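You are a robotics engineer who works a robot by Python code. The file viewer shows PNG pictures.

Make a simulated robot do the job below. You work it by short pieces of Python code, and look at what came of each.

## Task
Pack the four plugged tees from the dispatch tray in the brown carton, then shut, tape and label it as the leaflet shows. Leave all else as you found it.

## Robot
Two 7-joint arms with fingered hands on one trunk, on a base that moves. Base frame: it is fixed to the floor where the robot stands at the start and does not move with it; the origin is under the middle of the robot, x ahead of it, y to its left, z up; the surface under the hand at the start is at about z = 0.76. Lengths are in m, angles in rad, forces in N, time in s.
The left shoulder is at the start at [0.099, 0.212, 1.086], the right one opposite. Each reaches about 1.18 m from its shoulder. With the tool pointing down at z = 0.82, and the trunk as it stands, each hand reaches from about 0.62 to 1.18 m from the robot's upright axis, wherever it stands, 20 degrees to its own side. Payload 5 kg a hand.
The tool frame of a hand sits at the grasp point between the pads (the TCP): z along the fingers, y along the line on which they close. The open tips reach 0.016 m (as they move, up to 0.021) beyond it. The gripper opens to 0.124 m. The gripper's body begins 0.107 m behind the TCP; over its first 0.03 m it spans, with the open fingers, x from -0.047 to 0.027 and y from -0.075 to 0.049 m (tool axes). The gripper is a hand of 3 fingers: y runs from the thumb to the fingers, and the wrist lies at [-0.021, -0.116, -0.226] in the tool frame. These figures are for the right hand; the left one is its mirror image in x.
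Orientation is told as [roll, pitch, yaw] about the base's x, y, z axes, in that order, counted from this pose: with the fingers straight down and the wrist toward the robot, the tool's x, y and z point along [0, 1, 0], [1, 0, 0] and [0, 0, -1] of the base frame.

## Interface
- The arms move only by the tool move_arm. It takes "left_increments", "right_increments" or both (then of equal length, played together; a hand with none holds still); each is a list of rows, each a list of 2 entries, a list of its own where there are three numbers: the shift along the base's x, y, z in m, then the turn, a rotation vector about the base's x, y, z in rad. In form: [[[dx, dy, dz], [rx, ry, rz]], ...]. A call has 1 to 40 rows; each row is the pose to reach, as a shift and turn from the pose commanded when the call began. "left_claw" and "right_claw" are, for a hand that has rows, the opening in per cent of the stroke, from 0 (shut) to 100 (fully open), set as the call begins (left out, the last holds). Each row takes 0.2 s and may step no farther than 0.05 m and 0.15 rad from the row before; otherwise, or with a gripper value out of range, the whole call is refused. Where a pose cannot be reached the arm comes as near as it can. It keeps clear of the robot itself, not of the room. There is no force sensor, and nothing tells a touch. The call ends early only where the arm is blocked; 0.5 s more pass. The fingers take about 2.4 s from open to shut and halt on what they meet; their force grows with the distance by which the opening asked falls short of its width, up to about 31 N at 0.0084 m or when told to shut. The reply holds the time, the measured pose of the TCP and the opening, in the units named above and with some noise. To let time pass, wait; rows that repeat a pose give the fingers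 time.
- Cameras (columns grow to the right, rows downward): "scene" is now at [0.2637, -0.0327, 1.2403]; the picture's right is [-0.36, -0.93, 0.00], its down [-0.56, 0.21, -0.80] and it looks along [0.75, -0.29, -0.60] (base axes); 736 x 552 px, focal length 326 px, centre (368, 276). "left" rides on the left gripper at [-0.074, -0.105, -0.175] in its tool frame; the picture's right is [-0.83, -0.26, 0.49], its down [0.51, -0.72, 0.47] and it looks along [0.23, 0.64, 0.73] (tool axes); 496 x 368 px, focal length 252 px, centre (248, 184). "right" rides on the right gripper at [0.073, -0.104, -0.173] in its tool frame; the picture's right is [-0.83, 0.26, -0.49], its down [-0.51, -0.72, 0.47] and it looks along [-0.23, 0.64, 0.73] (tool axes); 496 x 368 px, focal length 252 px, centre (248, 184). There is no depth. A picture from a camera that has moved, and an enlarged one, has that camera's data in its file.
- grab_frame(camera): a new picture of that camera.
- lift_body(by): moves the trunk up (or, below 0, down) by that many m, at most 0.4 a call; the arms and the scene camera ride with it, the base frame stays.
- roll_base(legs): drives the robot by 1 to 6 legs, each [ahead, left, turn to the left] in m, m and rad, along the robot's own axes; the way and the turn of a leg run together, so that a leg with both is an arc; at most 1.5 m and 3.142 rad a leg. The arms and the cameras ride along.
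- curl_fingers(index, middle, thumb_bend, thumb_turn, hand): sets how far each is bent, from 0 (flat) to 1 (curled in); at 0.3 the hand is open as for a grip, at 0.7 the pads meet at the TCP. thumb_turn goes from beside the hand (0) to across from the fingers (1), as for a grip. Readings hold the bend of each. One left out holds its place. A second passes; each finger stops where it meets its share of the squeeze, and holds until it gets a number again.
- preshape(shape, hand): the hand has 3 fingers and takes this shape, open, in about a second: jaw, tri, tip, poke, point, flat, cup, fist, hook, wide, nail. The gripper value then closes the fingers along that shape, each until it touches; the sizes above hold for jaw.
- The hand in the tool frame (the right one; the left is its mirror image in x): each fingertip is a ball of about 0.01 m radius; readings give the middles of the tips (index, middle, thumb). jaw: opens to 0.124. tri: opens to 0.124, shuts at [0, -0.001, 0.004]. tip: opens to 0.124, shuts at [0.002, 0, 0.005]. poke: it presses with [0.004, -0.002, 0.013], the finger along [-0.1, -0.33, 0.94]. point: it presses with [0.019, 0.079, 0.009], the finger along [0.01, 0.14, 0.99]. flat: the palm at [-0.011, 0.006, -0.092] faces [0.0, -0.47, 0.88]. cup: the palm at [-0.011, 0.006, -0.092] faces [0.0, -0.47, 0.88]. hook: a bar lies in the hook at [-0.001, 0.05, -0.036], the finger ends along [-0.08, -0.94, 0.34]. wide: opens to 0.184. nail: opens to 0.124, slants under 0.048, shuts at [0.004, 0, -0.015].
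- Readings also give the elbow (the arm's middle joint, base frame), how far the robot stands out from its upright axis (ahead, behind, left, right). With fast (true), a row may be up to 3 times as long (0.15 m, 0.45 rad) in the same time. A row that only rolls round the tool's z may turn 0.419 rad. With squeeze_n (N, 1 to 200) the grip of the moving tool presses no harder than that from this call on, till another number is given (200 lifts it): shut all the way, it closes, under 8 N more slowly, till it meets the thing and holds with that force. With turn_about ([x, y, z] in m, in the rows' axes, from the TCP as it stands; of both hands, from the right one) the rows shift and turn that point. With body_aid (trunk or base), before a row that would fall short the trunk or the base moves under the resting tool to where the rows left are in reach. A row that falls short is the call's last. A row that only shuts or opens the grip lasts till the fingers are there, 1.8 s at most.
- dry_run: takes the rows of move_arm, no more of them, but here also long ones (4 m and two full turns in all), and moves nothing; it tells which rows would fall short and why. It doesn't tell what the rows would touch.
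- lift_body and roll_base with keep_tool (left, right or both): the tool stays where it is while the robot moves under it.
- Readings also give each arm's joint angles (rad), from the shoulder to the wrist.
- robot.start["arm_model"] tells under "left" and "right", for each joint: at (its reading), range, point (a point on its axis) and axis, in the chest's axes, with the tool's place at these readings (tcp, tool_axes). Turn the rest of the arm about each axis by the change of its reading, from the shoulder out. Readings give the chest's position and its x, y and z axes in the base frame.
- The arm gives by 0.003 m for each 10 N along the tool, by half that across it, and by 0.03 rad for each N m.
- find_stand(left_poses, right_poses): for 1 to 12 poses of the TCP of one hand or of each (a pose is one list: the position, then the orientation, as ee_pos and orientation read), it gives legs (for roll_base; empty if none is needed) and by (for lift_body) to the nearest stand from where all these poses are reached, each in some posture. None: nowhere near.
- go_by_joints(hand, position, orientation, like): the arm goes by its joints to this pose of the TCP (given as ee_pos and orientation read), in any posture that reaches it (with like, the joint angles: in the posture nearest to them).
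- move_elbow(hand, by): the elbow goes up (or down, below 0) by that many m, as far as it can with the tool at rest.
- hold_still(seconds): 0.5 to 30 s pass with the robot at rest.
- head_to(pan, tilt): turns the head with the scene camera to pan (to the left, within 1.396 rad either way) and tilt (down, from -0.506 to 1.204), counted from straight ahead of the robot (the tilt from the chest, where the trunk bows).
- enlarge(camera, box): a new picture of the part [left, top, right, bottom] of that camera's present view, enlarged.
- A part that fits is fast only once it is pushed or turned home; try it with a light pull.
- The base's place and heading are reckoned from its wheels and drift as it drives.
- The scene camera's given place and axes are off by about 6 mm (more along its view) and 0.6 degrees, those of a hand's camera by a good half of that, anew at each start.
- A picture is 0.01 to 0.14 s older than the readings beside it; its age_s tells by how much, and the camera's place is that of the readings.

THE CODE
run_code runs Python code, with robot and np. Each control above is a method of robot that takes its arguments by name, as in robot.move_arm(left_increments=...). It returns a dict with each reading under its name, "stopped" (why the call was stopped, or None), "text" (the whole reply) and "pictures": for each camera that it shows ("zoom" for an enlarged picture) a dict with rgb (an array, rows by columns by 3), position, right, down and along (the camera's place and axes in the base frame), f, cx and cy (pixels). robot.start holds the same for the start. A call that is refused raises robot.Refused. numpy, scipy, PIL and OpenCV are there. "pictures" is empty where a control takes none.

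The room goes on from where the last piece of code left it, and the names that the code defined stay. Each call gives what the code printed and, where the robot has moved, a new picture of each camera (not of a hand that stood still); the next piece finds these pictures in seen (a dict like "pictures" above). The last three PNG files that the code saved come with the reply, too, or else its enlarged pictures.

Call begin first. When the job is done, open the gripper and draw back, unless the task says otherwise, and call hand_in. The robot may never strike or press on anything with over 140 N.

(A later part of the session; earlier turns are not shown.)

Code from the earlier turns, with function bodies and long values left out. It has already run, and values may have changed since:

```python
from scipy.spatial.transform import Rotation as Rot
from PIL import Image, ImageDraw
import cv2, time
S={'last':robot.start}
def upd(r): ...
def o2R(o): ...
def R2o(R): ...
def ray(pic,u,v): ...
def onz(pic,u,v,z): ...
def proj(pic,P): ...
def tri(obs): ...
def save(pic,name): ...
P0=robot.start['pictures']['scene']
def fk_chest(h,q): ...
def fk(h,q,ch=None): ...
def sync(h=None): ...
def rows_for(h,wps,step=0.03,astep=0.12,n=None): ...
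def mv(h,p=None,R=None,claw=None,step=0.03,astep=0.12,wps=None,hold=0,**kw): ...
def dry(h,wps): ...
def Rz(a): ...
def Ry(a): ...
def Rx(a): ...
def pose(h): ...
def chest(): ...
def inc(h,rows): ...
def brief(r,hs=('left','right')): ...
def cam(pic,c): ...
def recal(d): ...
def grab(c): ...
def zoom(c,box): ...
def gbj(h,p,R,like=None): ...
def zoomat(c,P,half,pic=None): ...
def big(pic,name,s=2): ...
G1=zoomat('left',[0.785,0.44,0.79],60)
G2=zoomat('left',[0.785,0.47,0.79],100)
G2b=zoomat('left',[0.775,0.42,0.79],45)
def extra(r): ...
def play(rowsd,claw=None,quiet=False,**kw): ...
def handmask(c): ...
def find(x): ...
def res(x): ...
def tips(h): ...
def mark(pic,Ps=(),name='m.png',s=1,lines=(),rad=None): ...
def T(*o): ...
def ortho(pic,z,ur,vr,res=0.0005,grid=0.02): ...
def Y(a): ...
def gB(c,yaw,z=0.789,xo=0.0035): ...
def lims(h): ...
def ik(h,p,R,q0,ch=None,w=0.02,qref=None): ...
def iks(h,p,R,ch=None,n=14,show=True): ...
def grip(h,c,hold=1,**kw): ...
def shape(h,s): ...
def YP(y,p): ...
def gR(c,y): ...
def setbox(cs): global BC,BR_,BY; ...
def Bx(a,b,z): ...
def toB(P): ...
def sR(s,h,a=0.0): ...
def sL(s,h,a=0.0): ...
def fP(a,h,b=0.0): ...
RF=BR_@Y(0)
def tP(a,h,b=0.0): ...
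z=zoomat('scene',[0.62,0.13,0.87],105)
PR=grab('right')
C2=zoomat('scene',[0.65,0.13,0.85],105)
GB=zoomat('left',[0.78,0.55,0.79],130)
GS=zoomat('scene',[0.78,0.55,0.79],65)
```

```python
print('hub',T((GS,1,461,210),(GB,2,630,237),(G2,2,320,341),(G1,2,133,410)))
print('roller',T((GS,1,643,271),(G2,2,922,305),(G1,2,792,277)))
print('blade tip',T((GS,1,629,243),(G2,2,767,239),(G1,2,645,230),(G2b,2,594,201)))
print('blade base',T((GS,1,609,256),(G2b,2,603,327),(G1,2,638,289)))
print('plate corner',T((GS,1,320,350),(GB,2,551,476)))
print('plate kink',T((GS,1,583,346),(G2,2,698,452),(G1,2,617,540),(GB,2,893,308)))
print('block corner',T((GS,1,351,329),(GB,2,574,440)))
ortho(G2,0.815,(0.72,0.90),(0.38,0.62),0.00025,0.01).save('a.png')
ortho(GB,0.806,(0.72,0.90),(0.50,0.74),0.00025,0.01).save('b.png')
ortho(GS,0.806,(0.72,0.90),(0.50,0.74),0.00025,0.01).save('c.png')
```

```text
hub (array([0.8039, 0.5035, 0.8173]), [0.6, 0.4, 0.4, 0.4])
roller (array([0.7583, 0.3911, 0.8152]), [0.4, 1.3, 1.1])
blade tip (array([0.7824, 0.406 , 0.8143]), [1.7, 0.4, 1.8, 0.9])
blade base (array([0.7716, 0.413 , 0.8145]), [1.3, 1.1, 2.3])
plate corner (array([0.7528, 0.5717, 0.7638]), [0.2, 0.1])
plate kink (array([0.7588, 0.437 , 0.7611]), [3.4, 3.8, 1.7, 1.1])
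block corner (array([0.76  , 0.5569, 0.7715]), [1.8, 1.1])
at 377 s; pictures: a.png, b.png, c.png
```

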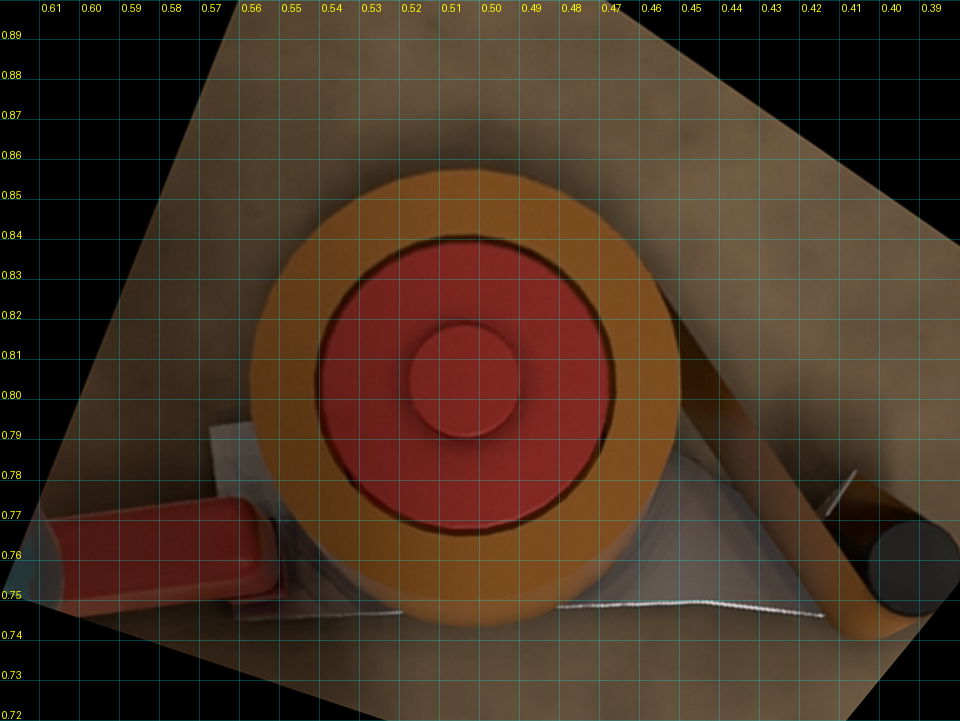

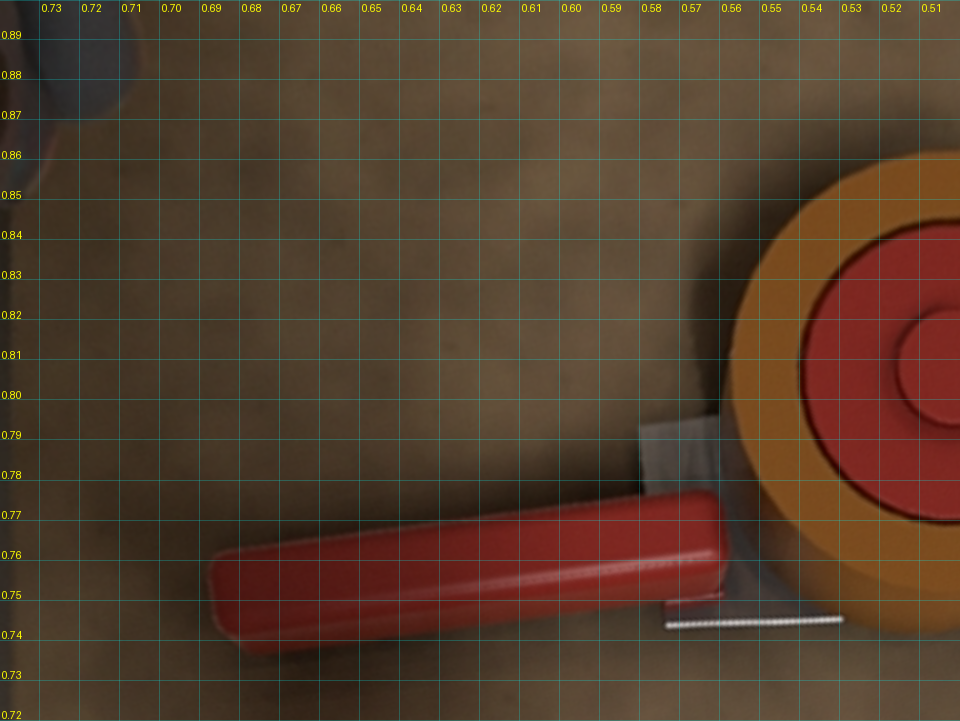

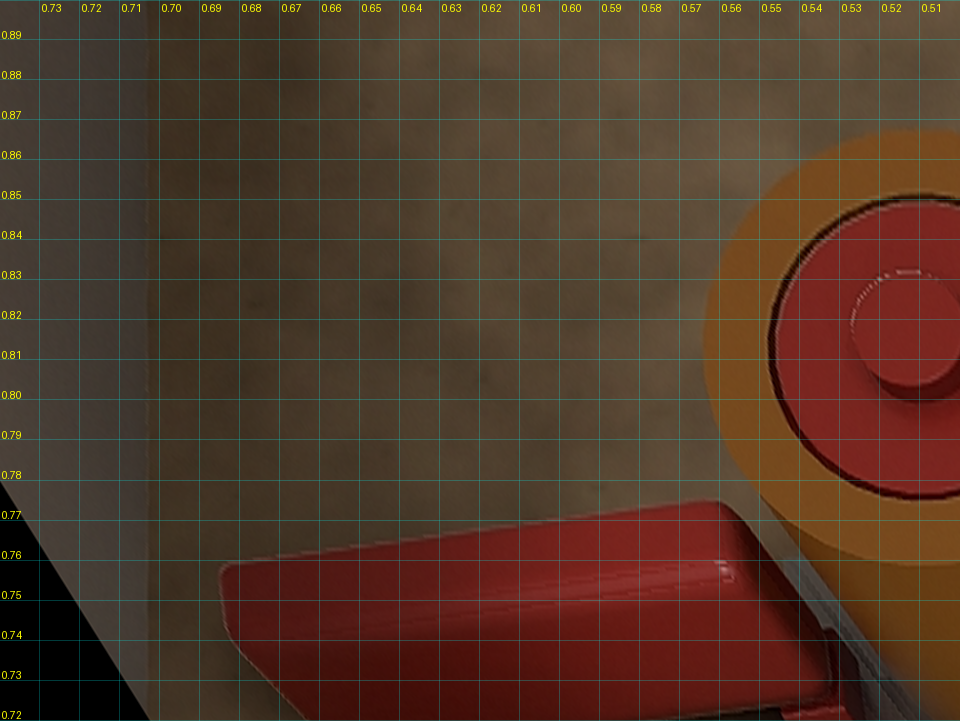

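```python
PR0=grab('right')
zz=zoomat('right',Bx(0,-0.132,0.81),60,PR0)
def ortho2(pic,O,ex,ey,xr,yr,res=0.00025,grid=0.01):
    xs=np.arange(xr[0],xr[1],res); ys=np.arange(yr[1],yr[0],-res); Yy,Xx=np.meshgrid(ys,xs,indexing='ij')
    q=np.array(O)+Xx[...,None]*np.array(ex)+Yy[...,None]*np.array(ey)-pic['position']
    zz=q@pic['along']; mx=pic['cx']+pic['f']*(q@pic['right'])/zz-0.5; my=pic['cy']+pic['f']*(q@pic['down'])/zz-0.5
    im=Image.fromarray(cv2.remap(pic['rgb'].astype(np.uint8),mx.astype('f4'),my.astype('f4'),cv2.INTER_CUBIC)); d=ImageDraw.Draw(im,'RGBA')
    if grid:
        for y in np.arange(np.ceil(yr[0]/grid)*grid,yr[1],grid):
            t=(yr[1]-y)/res; d.line([0,t,im.width,t],fill=(0,255,255,45)); d.text((2,t-11),'%.2f'%y,fill=(255,255,0))
        for x in np.arange(np.ceil(xr[0]/grid)*grid,xr[1],grid):
            t=(x-xr[0])/res; d.line([t,0,t,im.height],fill=(0,255,255,45)); d.text((t+2,2),'%.2f'%x,fill=(255,255,0))
    return im
ortho2(zz,Bx(0,-0.132,0),BR_[:,0],[0,0,1],(-0.11,0.11),(0.75,0.91)).save('a.png')
mv('right',[0.70,-0.22,0.93],YP(0,-20),claw=0)
PR=grab('right'); big(PR,'b.png',2)
print(onz(P0,0,0,0) is None)
```

```text
right p [ 0.7001 -0.2204  0.9288] o [ 0.007 -0.341 -0.003] w 0.0 err [ 0.1 -0.4 -1.2] [ 0.007  0.008 -0.001] elb [ 0.189 -0.54   1.14 ] q [1.494, 0.874, -1.295, 1.719, 0.394, -0.927, 1.15]
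False
at 379 s; pictures: scene, right, a.png, b.png
```

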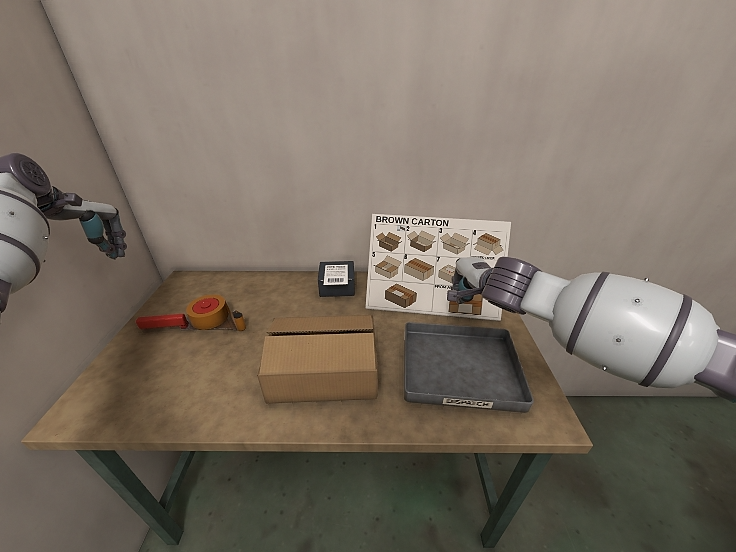

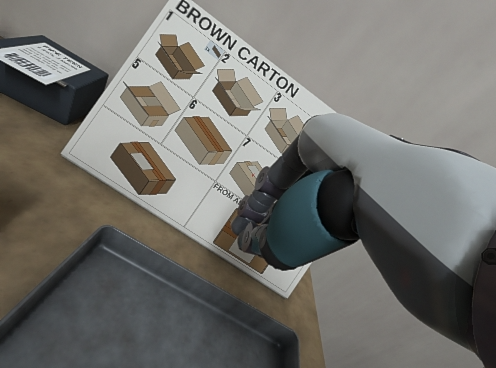

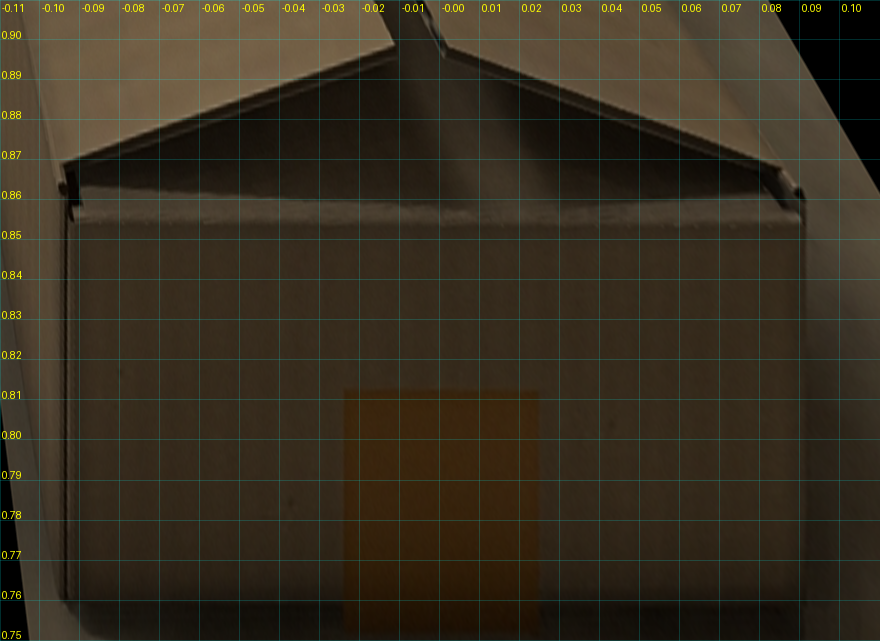

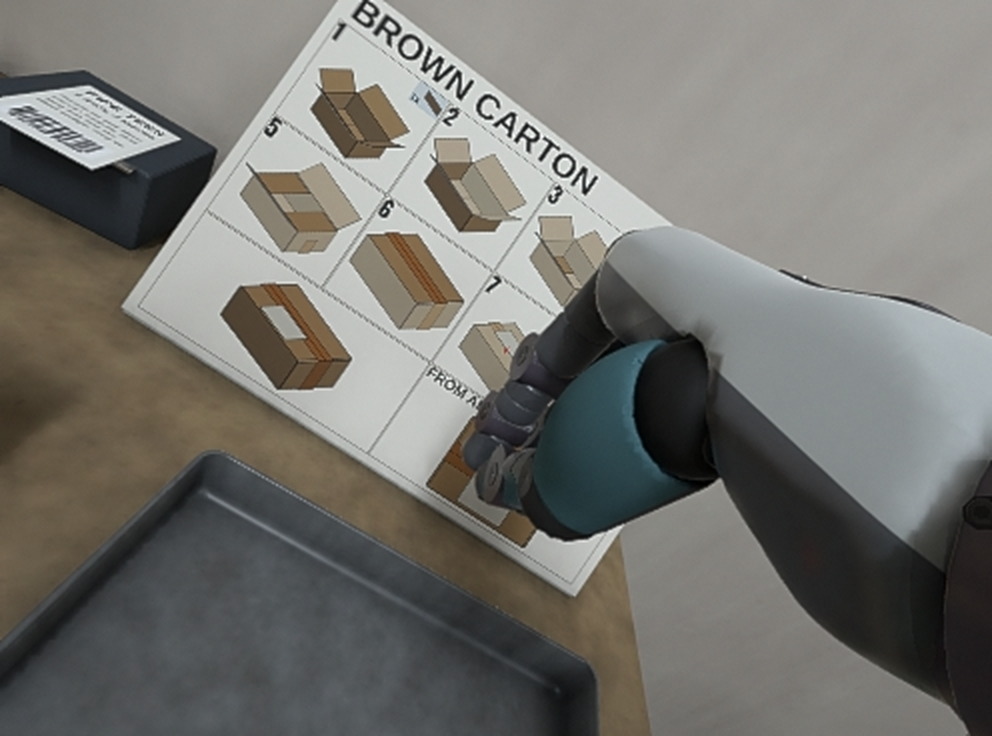

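```python
big(zoom('right',[163,108,245,170]),'a.png',2); big(zoom('right',[103,136,185,198]),'b.png',2)
```

```text
at 379 s; pictures: a.png, b.png
```

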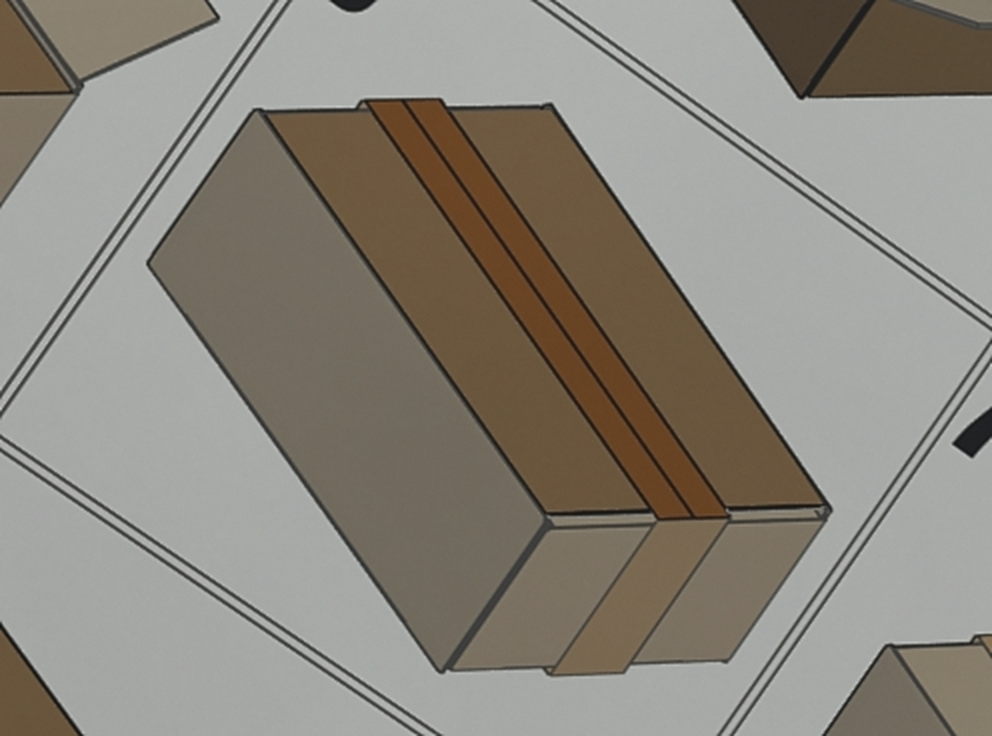

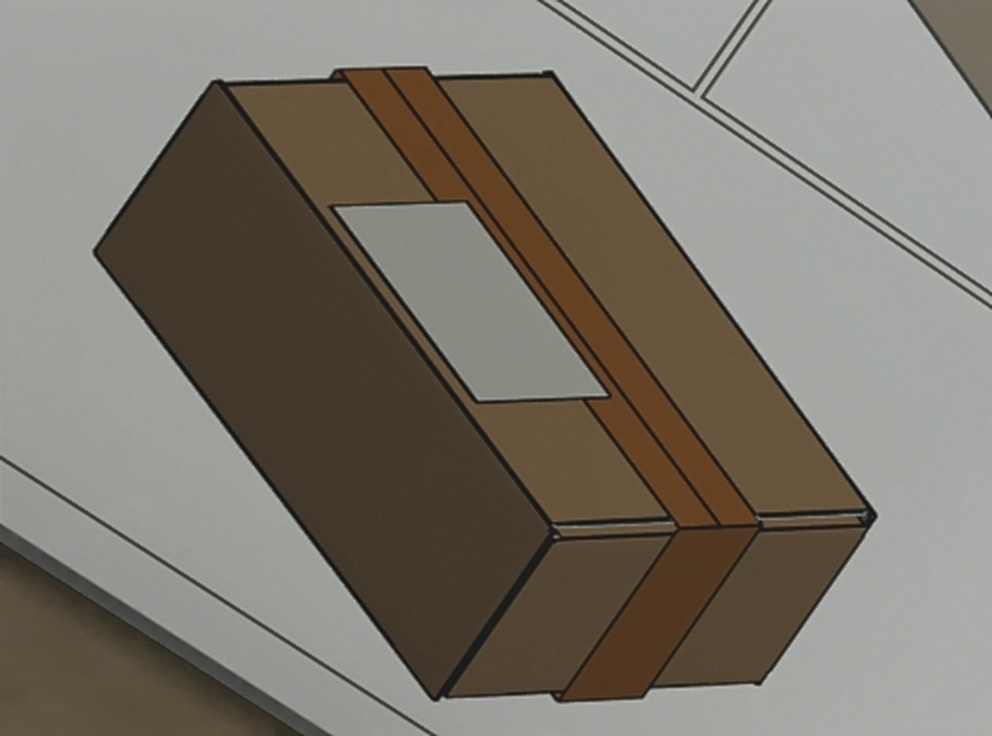

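```python
sc=grab('scene'); print(sc['position'])
pp=np.array([0.50,-0.12,1.12]); Rv=o2R([0,0,np.radians(78)]); 
xdir=sc['position']-pp-np.array([0,0,0.06]); xdir/=np.linalg.norm(xdir)
ax=np.cross(Rv[:,0],xdir); Rv=Rot.from_rotvec(ax/np.linalg.norm(ax)*np.arcsin(np.linalg.norm(ax))).as_matrix()@Rv
mv('right',wps=[([0.60,-0.2,1.05],Y(20)),(pp,Rv)],claw=100)
def handview(h='right',c='scene',xo=0.0):
    p,R=pose(h); z=zoomat(c,p-0.05*R[:,2],110)
    return np.array(ortho2(z,p+xo*R[:,0],R[:,1],-R[:,2],(-0.10,0.13),(-0.03,0.15),0.0004,0.02))
def curl(h,**k):
    r=upd(robot.curl_fingers(hand=h,**k)); print(k,'->',S['last'][h+'_bend'],S['last'][h+'_fingertips'],extra(r)); return r
ims=[]
shape('right','hook'); ims.append(handview())
grip('right',50,hold=3,quiet=True); ims.append(handview())
grip('right',0,hold=3,quiet=True); ims.append(handview())
shape('right','flat'); ims.append(handview())
curl('right',index=0.7,middle=0.7,thumb_bend=0.3,thumb_turn=1); upd(robot.hold_still(seconds=1)); ims.append(handview())
curl('right',index=1,middle=1,thumb_bend=0.5,thumb_turn=1); upd(robot.hold_still(seconds=1)); ims.append(handview())
Image.fromarray(np.vstack([np.hstack(ims[:3]),np.hstack(ims[3:])])).save('a.png')
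```

```text
[0.0459 0.0097 1.4457]
right p [ 0.5004 -0.1191  1.1215] o [0.509 0.016 1.298] w 0.118 err [0.4 0.9 1.5] [-0.001 -0.003 -0.003] elb [ 0.242 -0.511  1.211] q [1.719, 0.787, -1.136, 1.536, 2.098, -1.485, -0.367]
hook 0.0398 [[0.0119, 0.0423, -0.0199], [-0.0147, 0.0482, -0.0114], [0.0616, 0.0598, -0.0525]] [0.58, 0.51, 0.76, 0.12] []
  tips [[0.0111, 0.0151, -0.04], [-0.0138, 0.0162, -0.0343], [0.0606, 0.0596, -0.0515]] bend [0.81, 0.79, 0.77, 0.13]
  tips [[0.0109, 0.0043, -0.0682], [-0.0145, 0.0033, -0.0677], [0.0497, 0.0643, -0.0534]] bend [0.99, 0.98, 0.82, 0.13]
flat 0.0002 [[0.0161, 0.1168, -0.0285], [-0.0142, 0.1281, -0.0208], [0.0515, 0.0692, -0.0573]] [0.0, 0.02, 0.32, 0.06] []
{'index': 0.7, 'middle': 0.7, 'thumb_bend': 0.3, 'thumb_turn': 1} -> [0.39, 0.32, 0.32, 0.31] [[0.0116, 0.0546, 0.0078], [-0.0184, 0.0647, 0.0111], [0.098, -0.0018, -0.0319]] []
{'index': 1, 'middle': 1, 'thumb_bend': 0.5, 'thumb_turn': 1} -> [0.79, 0.85, 0.57, 0.99] [[0.0079, -0.014, -0.0125], [-0.0135, -0.0266, -0.03], [0.0032, -0.0424, 0.004]] []
at 393 s; pictures: scene, right, a.png
```

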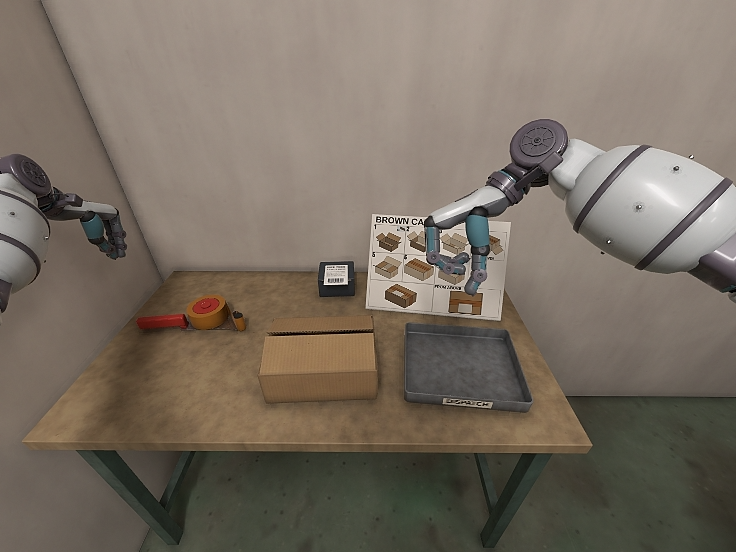

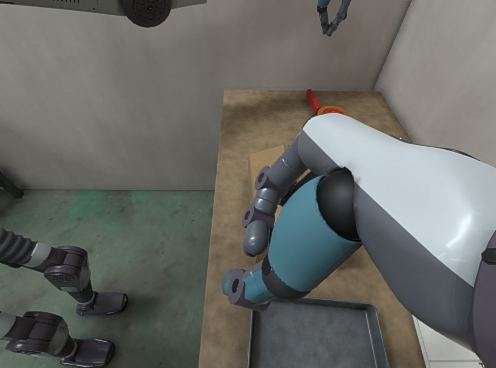

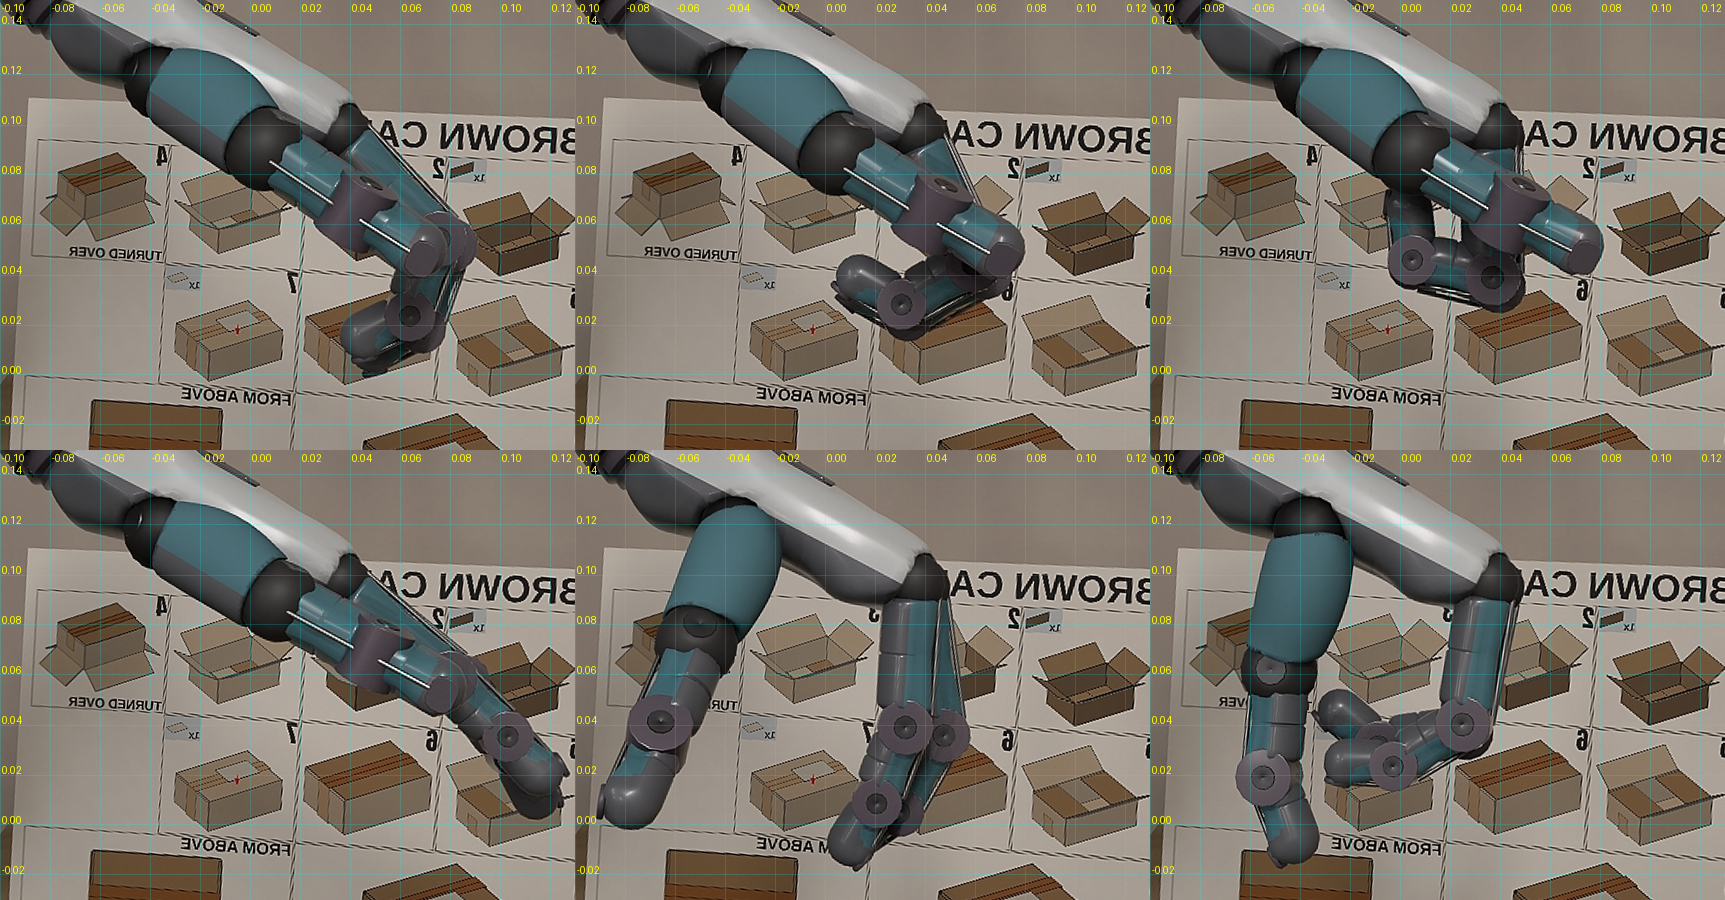

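```python
def settle(h,t=1.5):
    upd(robot.hold_still(seconds=t)); print('     settled',S['last'][h+'_bend'],S['last'][h+'_fingertips'])
ims=[]
settle('right',2); ims.append(handview())
for tt,tb in[(1,0.75),(1,1.0),(0.7,1.0),(0.7,0.7),(0.45,0.8)]:
    upd(robot.curl_fingers(hand='right',thumb_bend=tb,thumb_turn=tt)); print(tt,tb); settle('right',2); ims.append(handview())
Image.fromarray(np.vstack([np.hstack(ims[:3]),np.hstack(ims[3:])])).save('a.png')
```

```text
settled [0.95, 1.0, 0.4, 1.0] [[0.0087, -0.0148, -0.0602], [-0.0139, -0.0079, -0.0688], [0.0007, -0.0424, 0.0043]]
1 0.75
     settled [1.0, 1.0, 0.81, 0.99] [[0.0087, -0.0057, -0.0701], [-0.0139, -0.0079, -0.0688], [0.0038, 0.0052, -0.0051]]
1 1.0
     settled [1.0, 1.0, 0.87, 0.96] [[0.01, -0.0017, -0.071], [-0.0139, -0.0079, -0.0688], [0.0055, 0.0181, -0.0122]]
0.7 1.0
     settled [1.0, 1.0, 0.97, 0.78] [[0.0089, -0.0038, -0.0699], [-0.0139, -0.0079, -0.0688], [0.0334, 0.0353, -0.0337]]
0.7 0.7
     settled [1.0, 1.0, 0.77, 0.75] [[0.0087, -0.0057, -0.0699], [-0.0139, -0.0079, -0.0688], [0.0436, -0.005, -0.0062]]
0.45 0.8
     settled [1.0, 1.0, 0.85, 0.51] [[0.0087, -0.0057, -0.0699], [-0.0139, -0.0079, -0.0688], [0.0648, 0.0179, -0.0271]]
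at 411 s; pictures: scene, right, a.png
```

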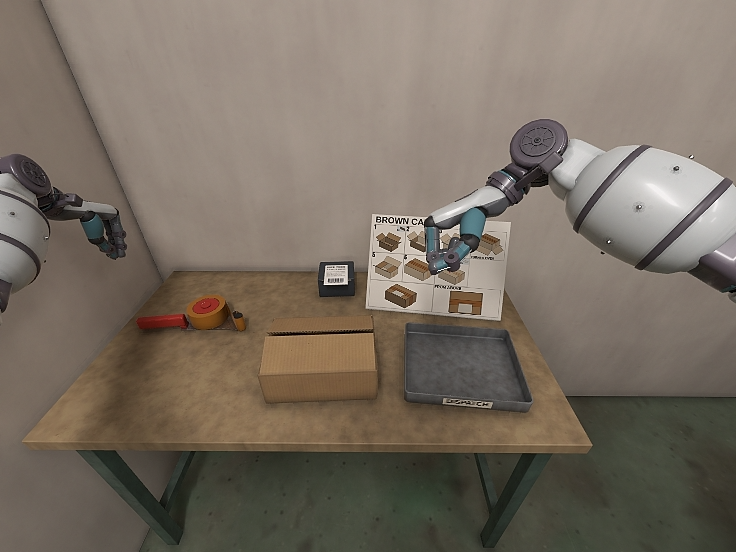

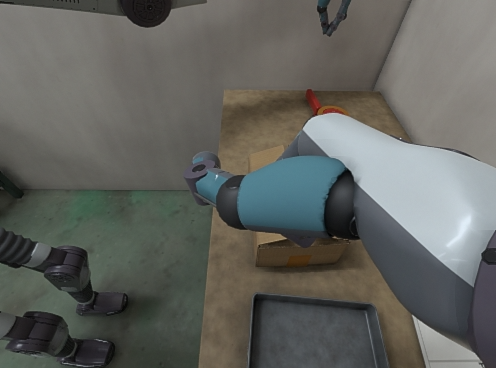

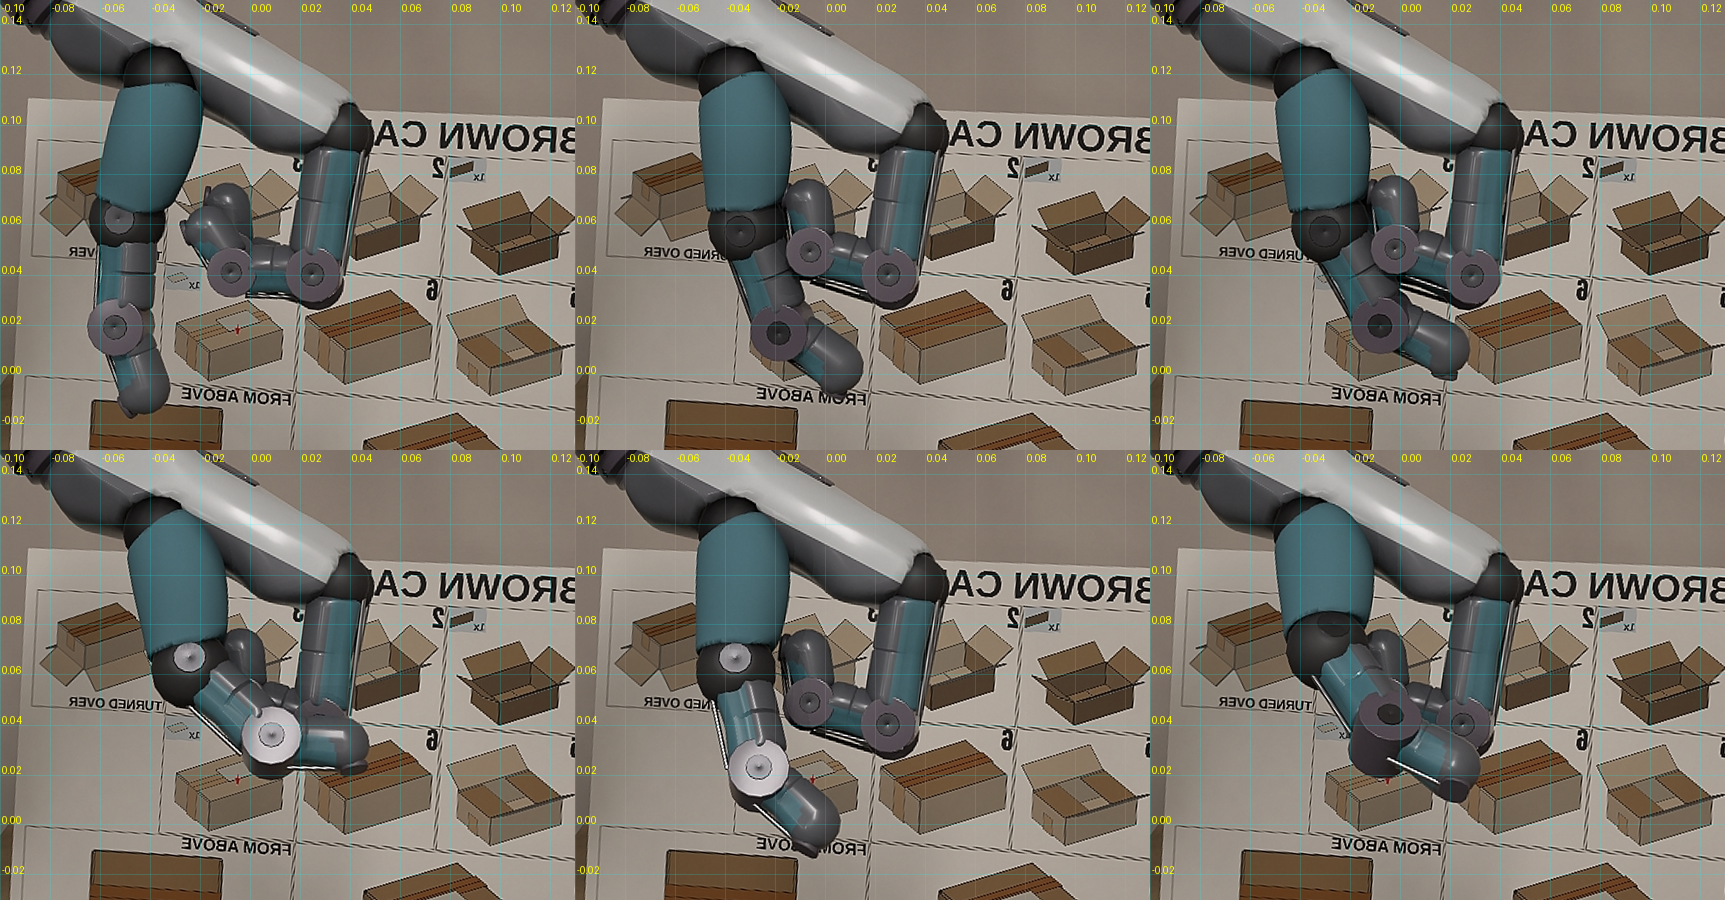

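```python
GUN0=(np.array([0.7583,0.3911,0.789]),np.array([[-0.128,0.992,0],[0.992,0.128,0],[0,0,-1.]]).T); GUN0=(GUN0[0],Rot.from_matrix(GUN0[1]).as_matrix())
def Gw(al,B=None):
    a=np.radians(al); return (BR_ if B is None else B)@np.array([[0,np.cos(a),np.sin(a)],[0,-np.sin(a),np.cos(a)],[1,0,0]]).T
# tool pose in gun frame
RtR=np.diag([-1.,-1,1])@Rx(np.radians(-10)); ptR=np.array([0.237,0.031,0])-RtR@np.array([0,0.011,-0.069])
RtL=np.eye(3); ptL=np.array([0.1057-0.0035,0.0596,-0.003])
def toolR(O,G): return O+G@ptR, G@RtR
def toolL(O,G): return O+G@ptL, G@RtL
for b,zz,al in[(-0.144,0.81,115),(-0.144,0.87,110),(0,0.877,90),(0.13,0.877,60),(0.144,0.787,35),(0.144,0.787,65)]:
    iks('right',*toolR(Bx(0,b,zz),Gw(al)))
print('handover')
OH=np.array([0.62,0.10,0.97])
iks('right',*toolR(OH,Gw(100))); iks('left',*toolL(OH,Gw(100))); iks('left',*toolL(*GUN0))
```

```text
pose [ 0.695 -0.139  1.012] [-1.65 -0.43  1.82]
   q [ 1.14  0.84 -1.04  1.58  0.64  0.49 -0.84] margin 0.94 elb [ 0.13 -0.53  1.04] wr [ 0.5  -0.3   0.97]
   q [ 0.94  0.72 -0.71  1.58  0.09  0.42 -0.43] margin 0.94 elb [ 0.11 -0.5   0.98] wr [ 0.5  -0.3   0.97]
   q [ 1.47  0.9  -1.54  1.58 -2.04 -0.67  2.02] margin 0.83 elb [ 0.18 -0.55  1.13] wr [ 0.5  -0.3   0.97]
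   q [ 0.75  0.36 -0.17  1.58 -1.01  0.62  0.36] margin 0.76 elb [ 0.07 -0.36  0.87] wr [ 0.5  -0.3   0.97]
pose [ 0.694 -0.121  1.082] [-1.63 -0.34  1.81]
   q [ 0.84  0.49 -0.3   1.69 -1.16  0.49  0.59] margin 0.82 elb [ 0.1  -0.41  0.91] wr [ 0.5  -0.28  1.05]
   q [ 1.24  0.88 -1.05  1.69  0.67  0.31 -0.86] margin 0.82 elb [ 0.15 -0.55  1.08] wr [ 0.5  -0.28  1.05]
   q [ 1.07  0.8  -0.8   1.69  0.07  0.26 -0.36] margin 0.82 elb [ 0.13 -0.52  1.02] wr [ 0.5  -0.28  1.05]
   q [ 1.85  0.92 -1.91  1.69 -1.74 -0.68  1.84] margin 0.65 elb [ 0.2  -0.55  1.24] wr [ 0.5  -0.28  1.05]
pose [0.681 0.102 1.114] [-1.57  0.    1.8 ]
   q [ 1.88  0.63 -1.77  1.78 -0.75 -0.38  0.66] margin 0.73 elb [ 0.29 -0.45  1.24] wr [ 0.49 -0.06  1.14]
   q [ 1.52  0.62 -1.29  1.78 -0.04 -0.24 -0.33] margin 0.73 elb [ 0.26 -0.44  1.11] wr [ 0.49 -0.06  1.14]
   q [ 1.07  0.34 -0.64  1.78  0.88 -0.51 -1.7 ] margin 0.73 elb [ 0.19 -0.33  0.94] wr [ 0.49 -0.06  1.14]
   q [ 1.31  0.54 -1.01  1.78  0.55 -0.3  -1.1 ] margin 0.73 elb [ 0.24 -0.41  1.04] wr [ 0.49 -0.06  1.14]
pose [0.666 0.354 1.097] [-1.47  0.51  1.83]
   q [ 1.98  0.09 -1.78  1.49  0.39 -0.6  -0.56] margin 0.49 elb [ 0.37 -0.2   1.28] wr [0.47 0.22 1.19]
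   q [ 1.51  0.04 -1.18  1.49  0.43 -0.81 -1.29] margin 0.45 elb [ 0.32 -0.18  1.08] wr [0.47 0.22 1.19]
   q [ 1.51  0.04 -1.18  1.49 -2.72  0.81  1.85] margin 0.15 elb [ 0.32 -0.18  1.08] wr [0.47 0.22 1.19]
pose [0.66  0.452 0.947] [-1.33  0.94  1.93]
   q [ 1.65 -0.24 -1.59  1.04  0.5  -0.84 -1.3 ] margin 0.16 elb [ 0.32 -0.04  1.14] wr [0.46 0.37 1.09]
   q [ 1.7  -0.25 -1.66  1.04 -2.6   0.81  1.9 ] margin 0.16 elb [ 0.32 -0.04  1.16] wr [0.46 0.37 1.09]
pose [0.666 0.349 1.014] [-1.49  0.43  1.82]
   q [ 1.86  0.09 -1.83  1.45  0.06 -0.54 -0.28] margin 0.49 elb [ 0.36 -0.2   1.22] wr [0.47 0.21 1.1 ]
   q [ 1.36  0.05 -1.16  1.45  0.3  -0.65 -1.26] margin 0.46 elb [ 0.29 -0.19  1.02] wr [0.47 0.21 1.1 ]
   q [ 1.27  0.01 -1.04  1.45 -2.82  0.68  1.71] margin 0.04 elb [ 0.26 -0.17  0.99] wr [0.47 0.21 1.1 ]
handover
pose [0.694 0.034 1.198] [-1.6  -0.17  1.81]
   q [ 1.9   0.76 -1.67  1.81 -1.01 -0.33  1.04] margin 0.70 elb [ 0.26 -0.5   1.25] wr [ 0.5  -0.13  1.19]
   q [ 1.06  0.32 -0.43  1.81  1.1  -0.58 -1.8 ] margin 0.70 elb [ 0.19 -0.33  0.94] wr [ 0.5  -0.13  1.19]
   q [ 1.38  0.66 -0.97  1.81  0.66 -0.19 -0.98] margin 0.70 elb [ 0.23 -0.46  1.08] wr [ 0.5  -0.13  1.19]
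   q [ 1.52  0.72 -1.17  1.81 -0.07 -0.14 -0.14] margin 0.70 elb [ 0.24 -0.48  1.13] wr [ 0.5  -0.13  1.19]
pose [0.621 0.024 1.06 ] [ 1.57  0.17 -1.51]
   q [ 1.76  0.75 -1.74  2.02 -0.35 -0.73  0.05] margin 0.49 elb [0.25 0.53 1.2 ] wr [0.39 0.12 1.1 ]
   q [ 1.21  0.67 -1.06  2.02 -0.04 -0.63 -0.67] margin 0.49 elb [0.18 0.5  1.02] wr [0.39 0.12 1.1 ]
   q [ 0.88  0.42 -0.62  2.02  0.27 -0.68 -1.33] margin 0.49 elb [0.11 0.4  0.9 ] wr [0.39 0.12 1.1 ]
   q [ 0.73  0.14 -0.35  2.02 -2.71  0.8   1.33] margin 0.15 elb [0.07 0.28 0.85] wr [0.39 0.12 1.1 ]
pose [0.804 0.5   0.792] [0.   0.   0.13]
   q [ 1.31  0.33  0.01  0.67  0.29 -0.97 -0.17] margin 0.63 elb [0.26 0.38 1.04] wr [0.69 0.51 1.02]
   q [ 1.37  0.51 -0.58  0.67  0.72 -0.87  0.05] margin 0.63 elb [0.25 0.44 1.07] wr [0.69 0.51 1.02]
   q [ 1.59  0.63 -1.37  0.67  1.25 -0.67  0.24] margin 0.63 elb [0.26 0.48 1.14] wr [0.69 0.51 1.02]
   q [ 1.47  0.05  0.99  0.67 -0.47 -0.94 -0.59] margin 0.45 elb [0.31 0.28 1.07] wr [0.69 0.51 1.02]
at 411 s; pictures: none, as the robot has not moved
```

```python
shape('right','jaw')
mv('right',[0.55,-0.30,1.12],Y(30),claw=100,quiet=True)
pL,RL=toolL(*GUN0); pL=pL+[0,0,0.001]
mv('left',wps=[(pL+[-0.02,0,0.16],RL),(pL+[0,0,0.05],RL)],claw=100,hold=4)
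print(tips('left'))
z=zoomat('scene',[0.79,0.51,0.81],62); save(z,'a.png')
```

```text
jaw 0.1132 [[0.0083, 0.0619, 0.0074], [-0.0148, 0.0614, 0.0045], [0.0065, -0.0684, 0.004]] [0.34, 0.37, 0.33, 0.95] []
left p [0.8049 0.5    0.8429] o [-0.001  0.     0.131] w 0.1231 err [ 0.6 -0.1 -0.1] [-0.001 -0.     0.003] elb [0.254 0.417 1.044] q [1.33, 0.421, -0.204, 0.787, 0.445, -1.052, -0.044]
[[0.8755 0.5023 0.8381]
 [0.8745 0.5245 0.8384]
 [0.7347 0.4908 0.841 ]]
at 417 s; pictures: scene, right, left, a.png
```

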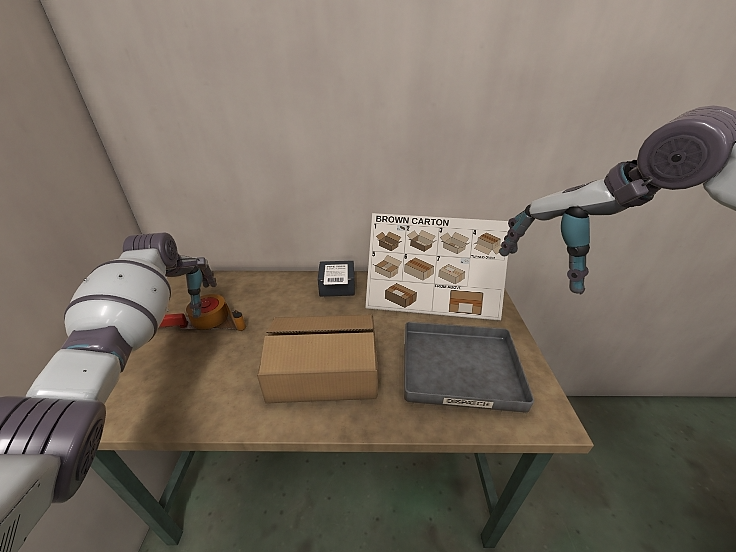

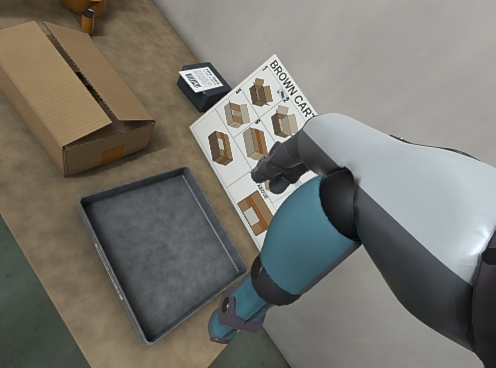

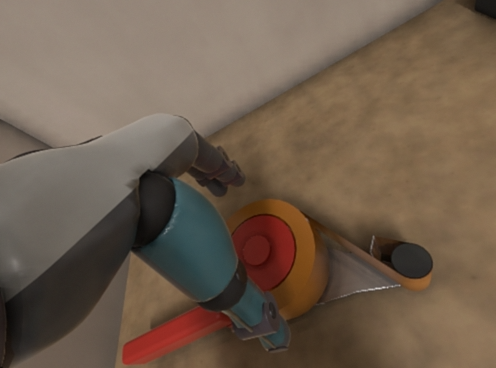

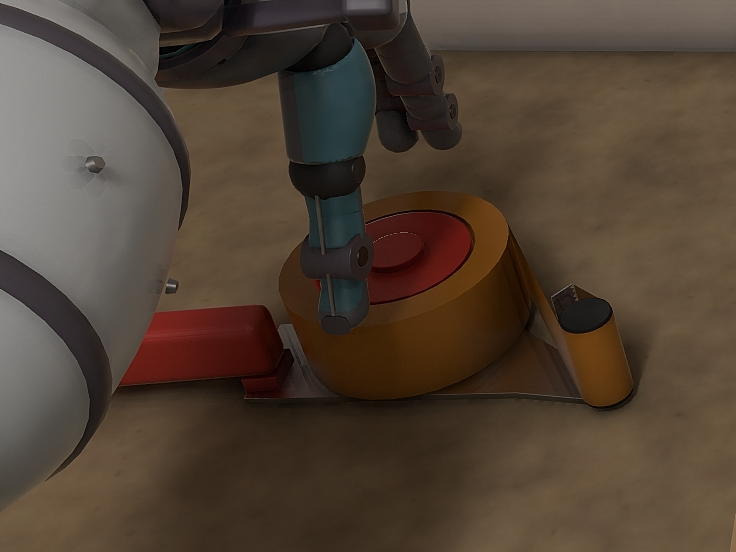

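```python
mv('left',pL,RL,step=0.008,hold=1)
grip('left',0,hold=3)
LG0=grab('left'); pL_g,RL_g=pose('left')
mv('left',pL+[0,0,0.025],RL,step=0.005,hold=1)
z=zoomat('scene',[0.79,0.51,0.81],62); save(z,'a.png'); LG1=grab('left')
Image.fromarray(np.hstack([LG0['rgb'],LG1['rgb']]).astype(np.uint8)).resize((1488,552)).save('b.png')
```

```text
left p [0.8053 0.4984 0.7945] o [-0.001  0.     0.131] w 0.1231 err [ 1.  -1.7  1.5] [-0.001 -0.     0.003] elb [0.255 0.408 1.044] q [1.33, 0.4, -0.22, 0.663, 0.461, -0.939, -0.079]
left p [0.8056 0.4988 0.7944] o [-0.001  0.     0.131] w 0.1169 err [ 1.2 -1.3  1.4] [-0.001 -0.     0.003] elb [0.255 0.408 1.044] q [1.33, 0.4, -0.22, 0.663, 0.461, -0.939, -0.077]
  tips [[-0.0096, 0.0692, 0.0051], [0.0147, 0.0586, 0.0047], [0.0001, -0.0749, 0.0017]] bend [0.31, 0.38, 0.3, 0.97]
left p [0.8052 0.5012 0.8183] o [-0.002 -0.002  0.131] w 0.109 err [0.9 1.2 0.3] [-0.002 -0.002  0.003] elb [0.254 0.414 1.046] q [1.323, 0.414, -0.216, 0.731, 0.459, -0.995, -0.058]
at 425 s; pictures: scene, left, a.png, b.png
```

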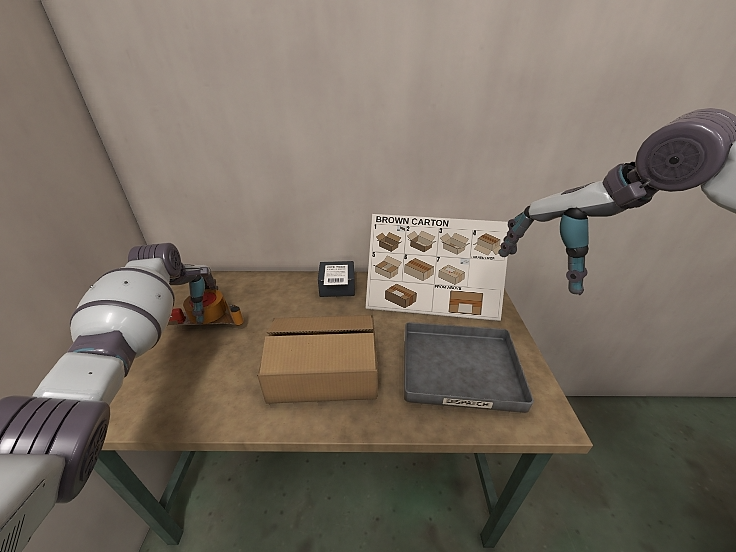

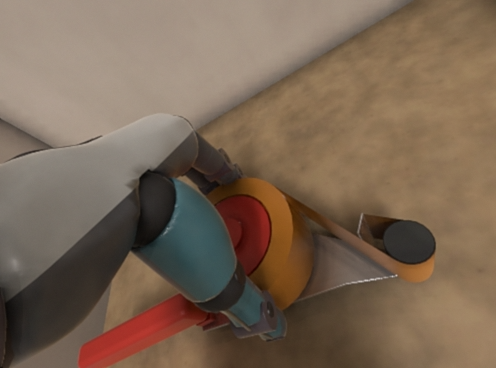

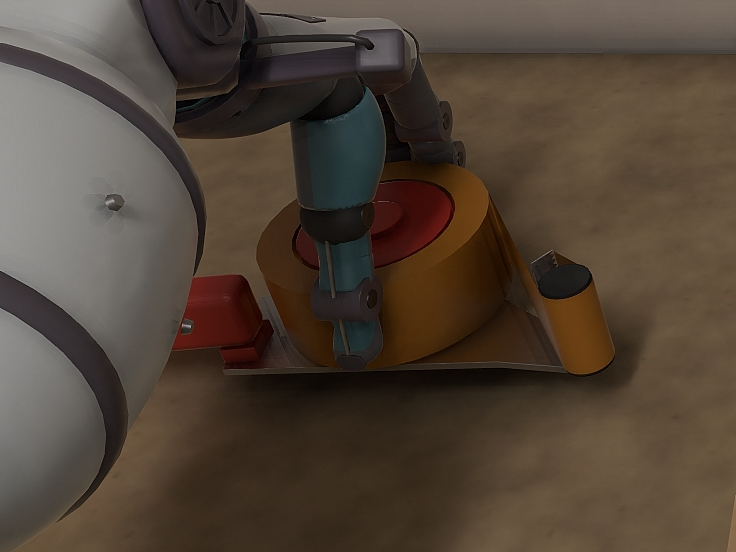

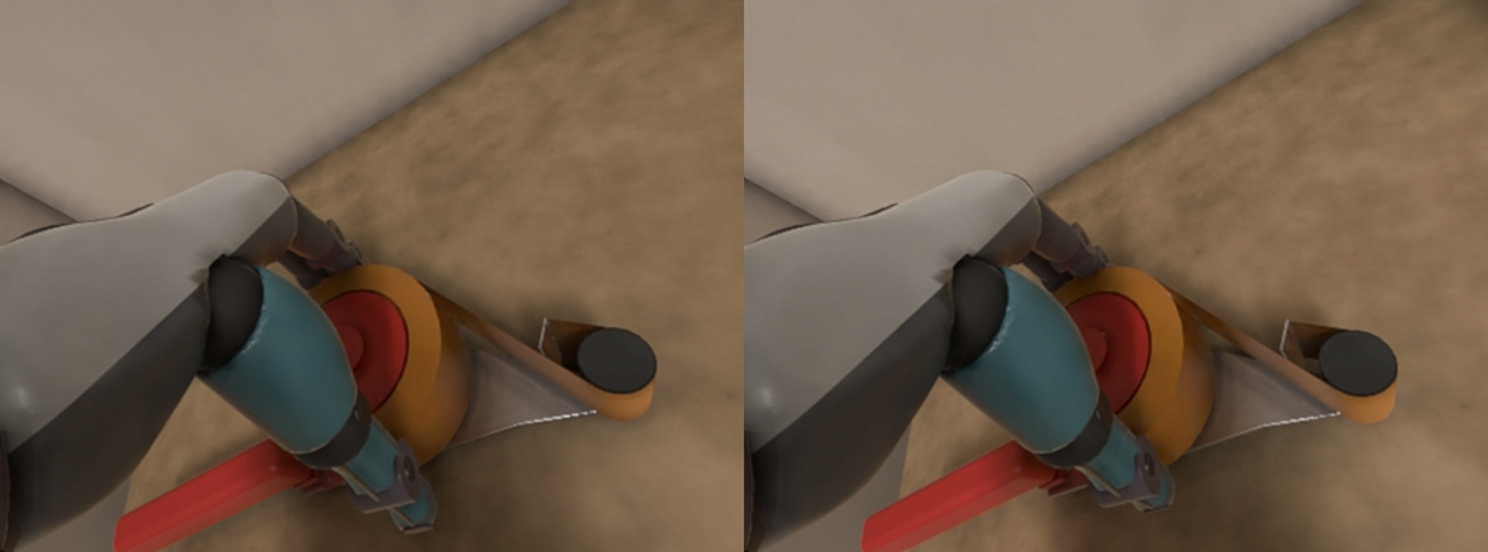

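```python
grip('left',0,hold=2)
RLh=Gw(100)
mid=Rot.from_rotvec(Rot.from_matrix(RLh@RL.T).as_rotvec()*0.45).as_matrix()@RL
pH,RH=toolL(np.array([0.62,0.17,0.97]),Gw(100))
print(dry('left',[(pL+[-0.03,0,0.15],RL),([0.66,0.42,1.02],RL),([0.65,0.36,1.04],mid),(pH,RH)]))
mv('left',wps=[(pL+[-0.03,0,0.15],RL),([0.66,0.42,1.02],RL),([0.65,0.36,1.04],mid)],step=0.018,astep=0.06)
LG2=grab('left')
```

```text
left p [0.8052 0.5013 0.8184] o [-0.002 -0.002  0.131] w 0.1107 err [0.8 1.3 0.4] [-0.002 -0.002  0.003] elb [0.254 0.414 1.046] q [1.323, 0.414, -0.216, 0.73, 0.459, -0.995, -0.058]
  tips [[-0.0086, 0.0641, 0.0062], [0.0152, 0.058, 0.0045], [0.0003, -0.067, 0.0033]] bend [0.34, 0.39, 0.33, 0.98]
every row is in reach
left fingertips at the last pose, as now bent (base frame): [[0.619, -0.132, 1.041], [0.619, -0.13, 1.066], [0.643, -0.006, 1.073]]
left p [0.6516 0.3592 1.0399] o [ 0.731 -0.281 -0.638] w 0.1098 err [ 1.6 -0.8 -0.1] [-0.005  0.002 -0.001] elb [0.094 0.532 0.98 ] q [0.923, 0.716, -0.335, 1.941, 0.372, -1.077, -0.239]
at 435 s; pictures: scene, left
```

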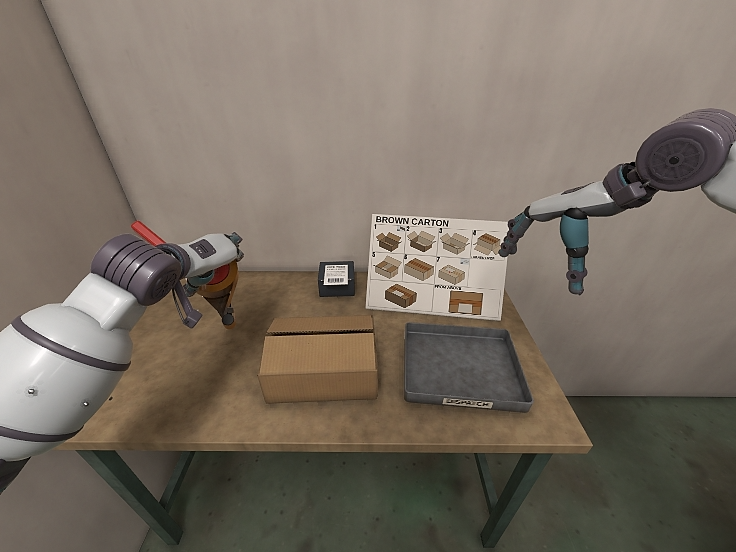

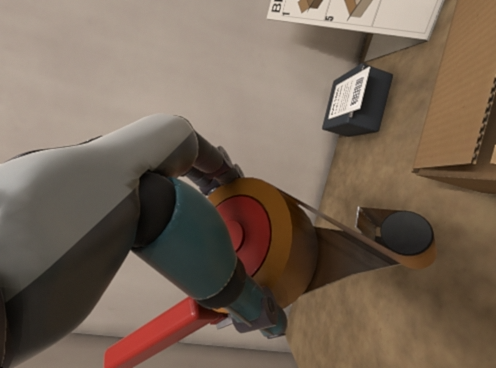

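```python
pH,RH=toolL(np.array([0.62,0.24,0.96]),Gw(100))
mv('left',pH,RH,step=0.018,astep=0.07)
LG3=grab('left'); SG=zoomat('scene',pH+[0,0,0.03],110); save(SG,'a.png'); big(LG3,'b.png',2)
```

```text
left p [0.6236 0.163  1.051 ] o [ 1.573  0.176 -1.515] w 0.1104 err [ 2.1 -0.5  0.7] [ 0.002 -0.002 -0.003] elb [0.086 0.582 1.036] q [1.023, 0.878, -0.829, 2.037, 0.211, -0.408, -0.89]
at 441 s; pictures: scene, left, a.png, b.png
```

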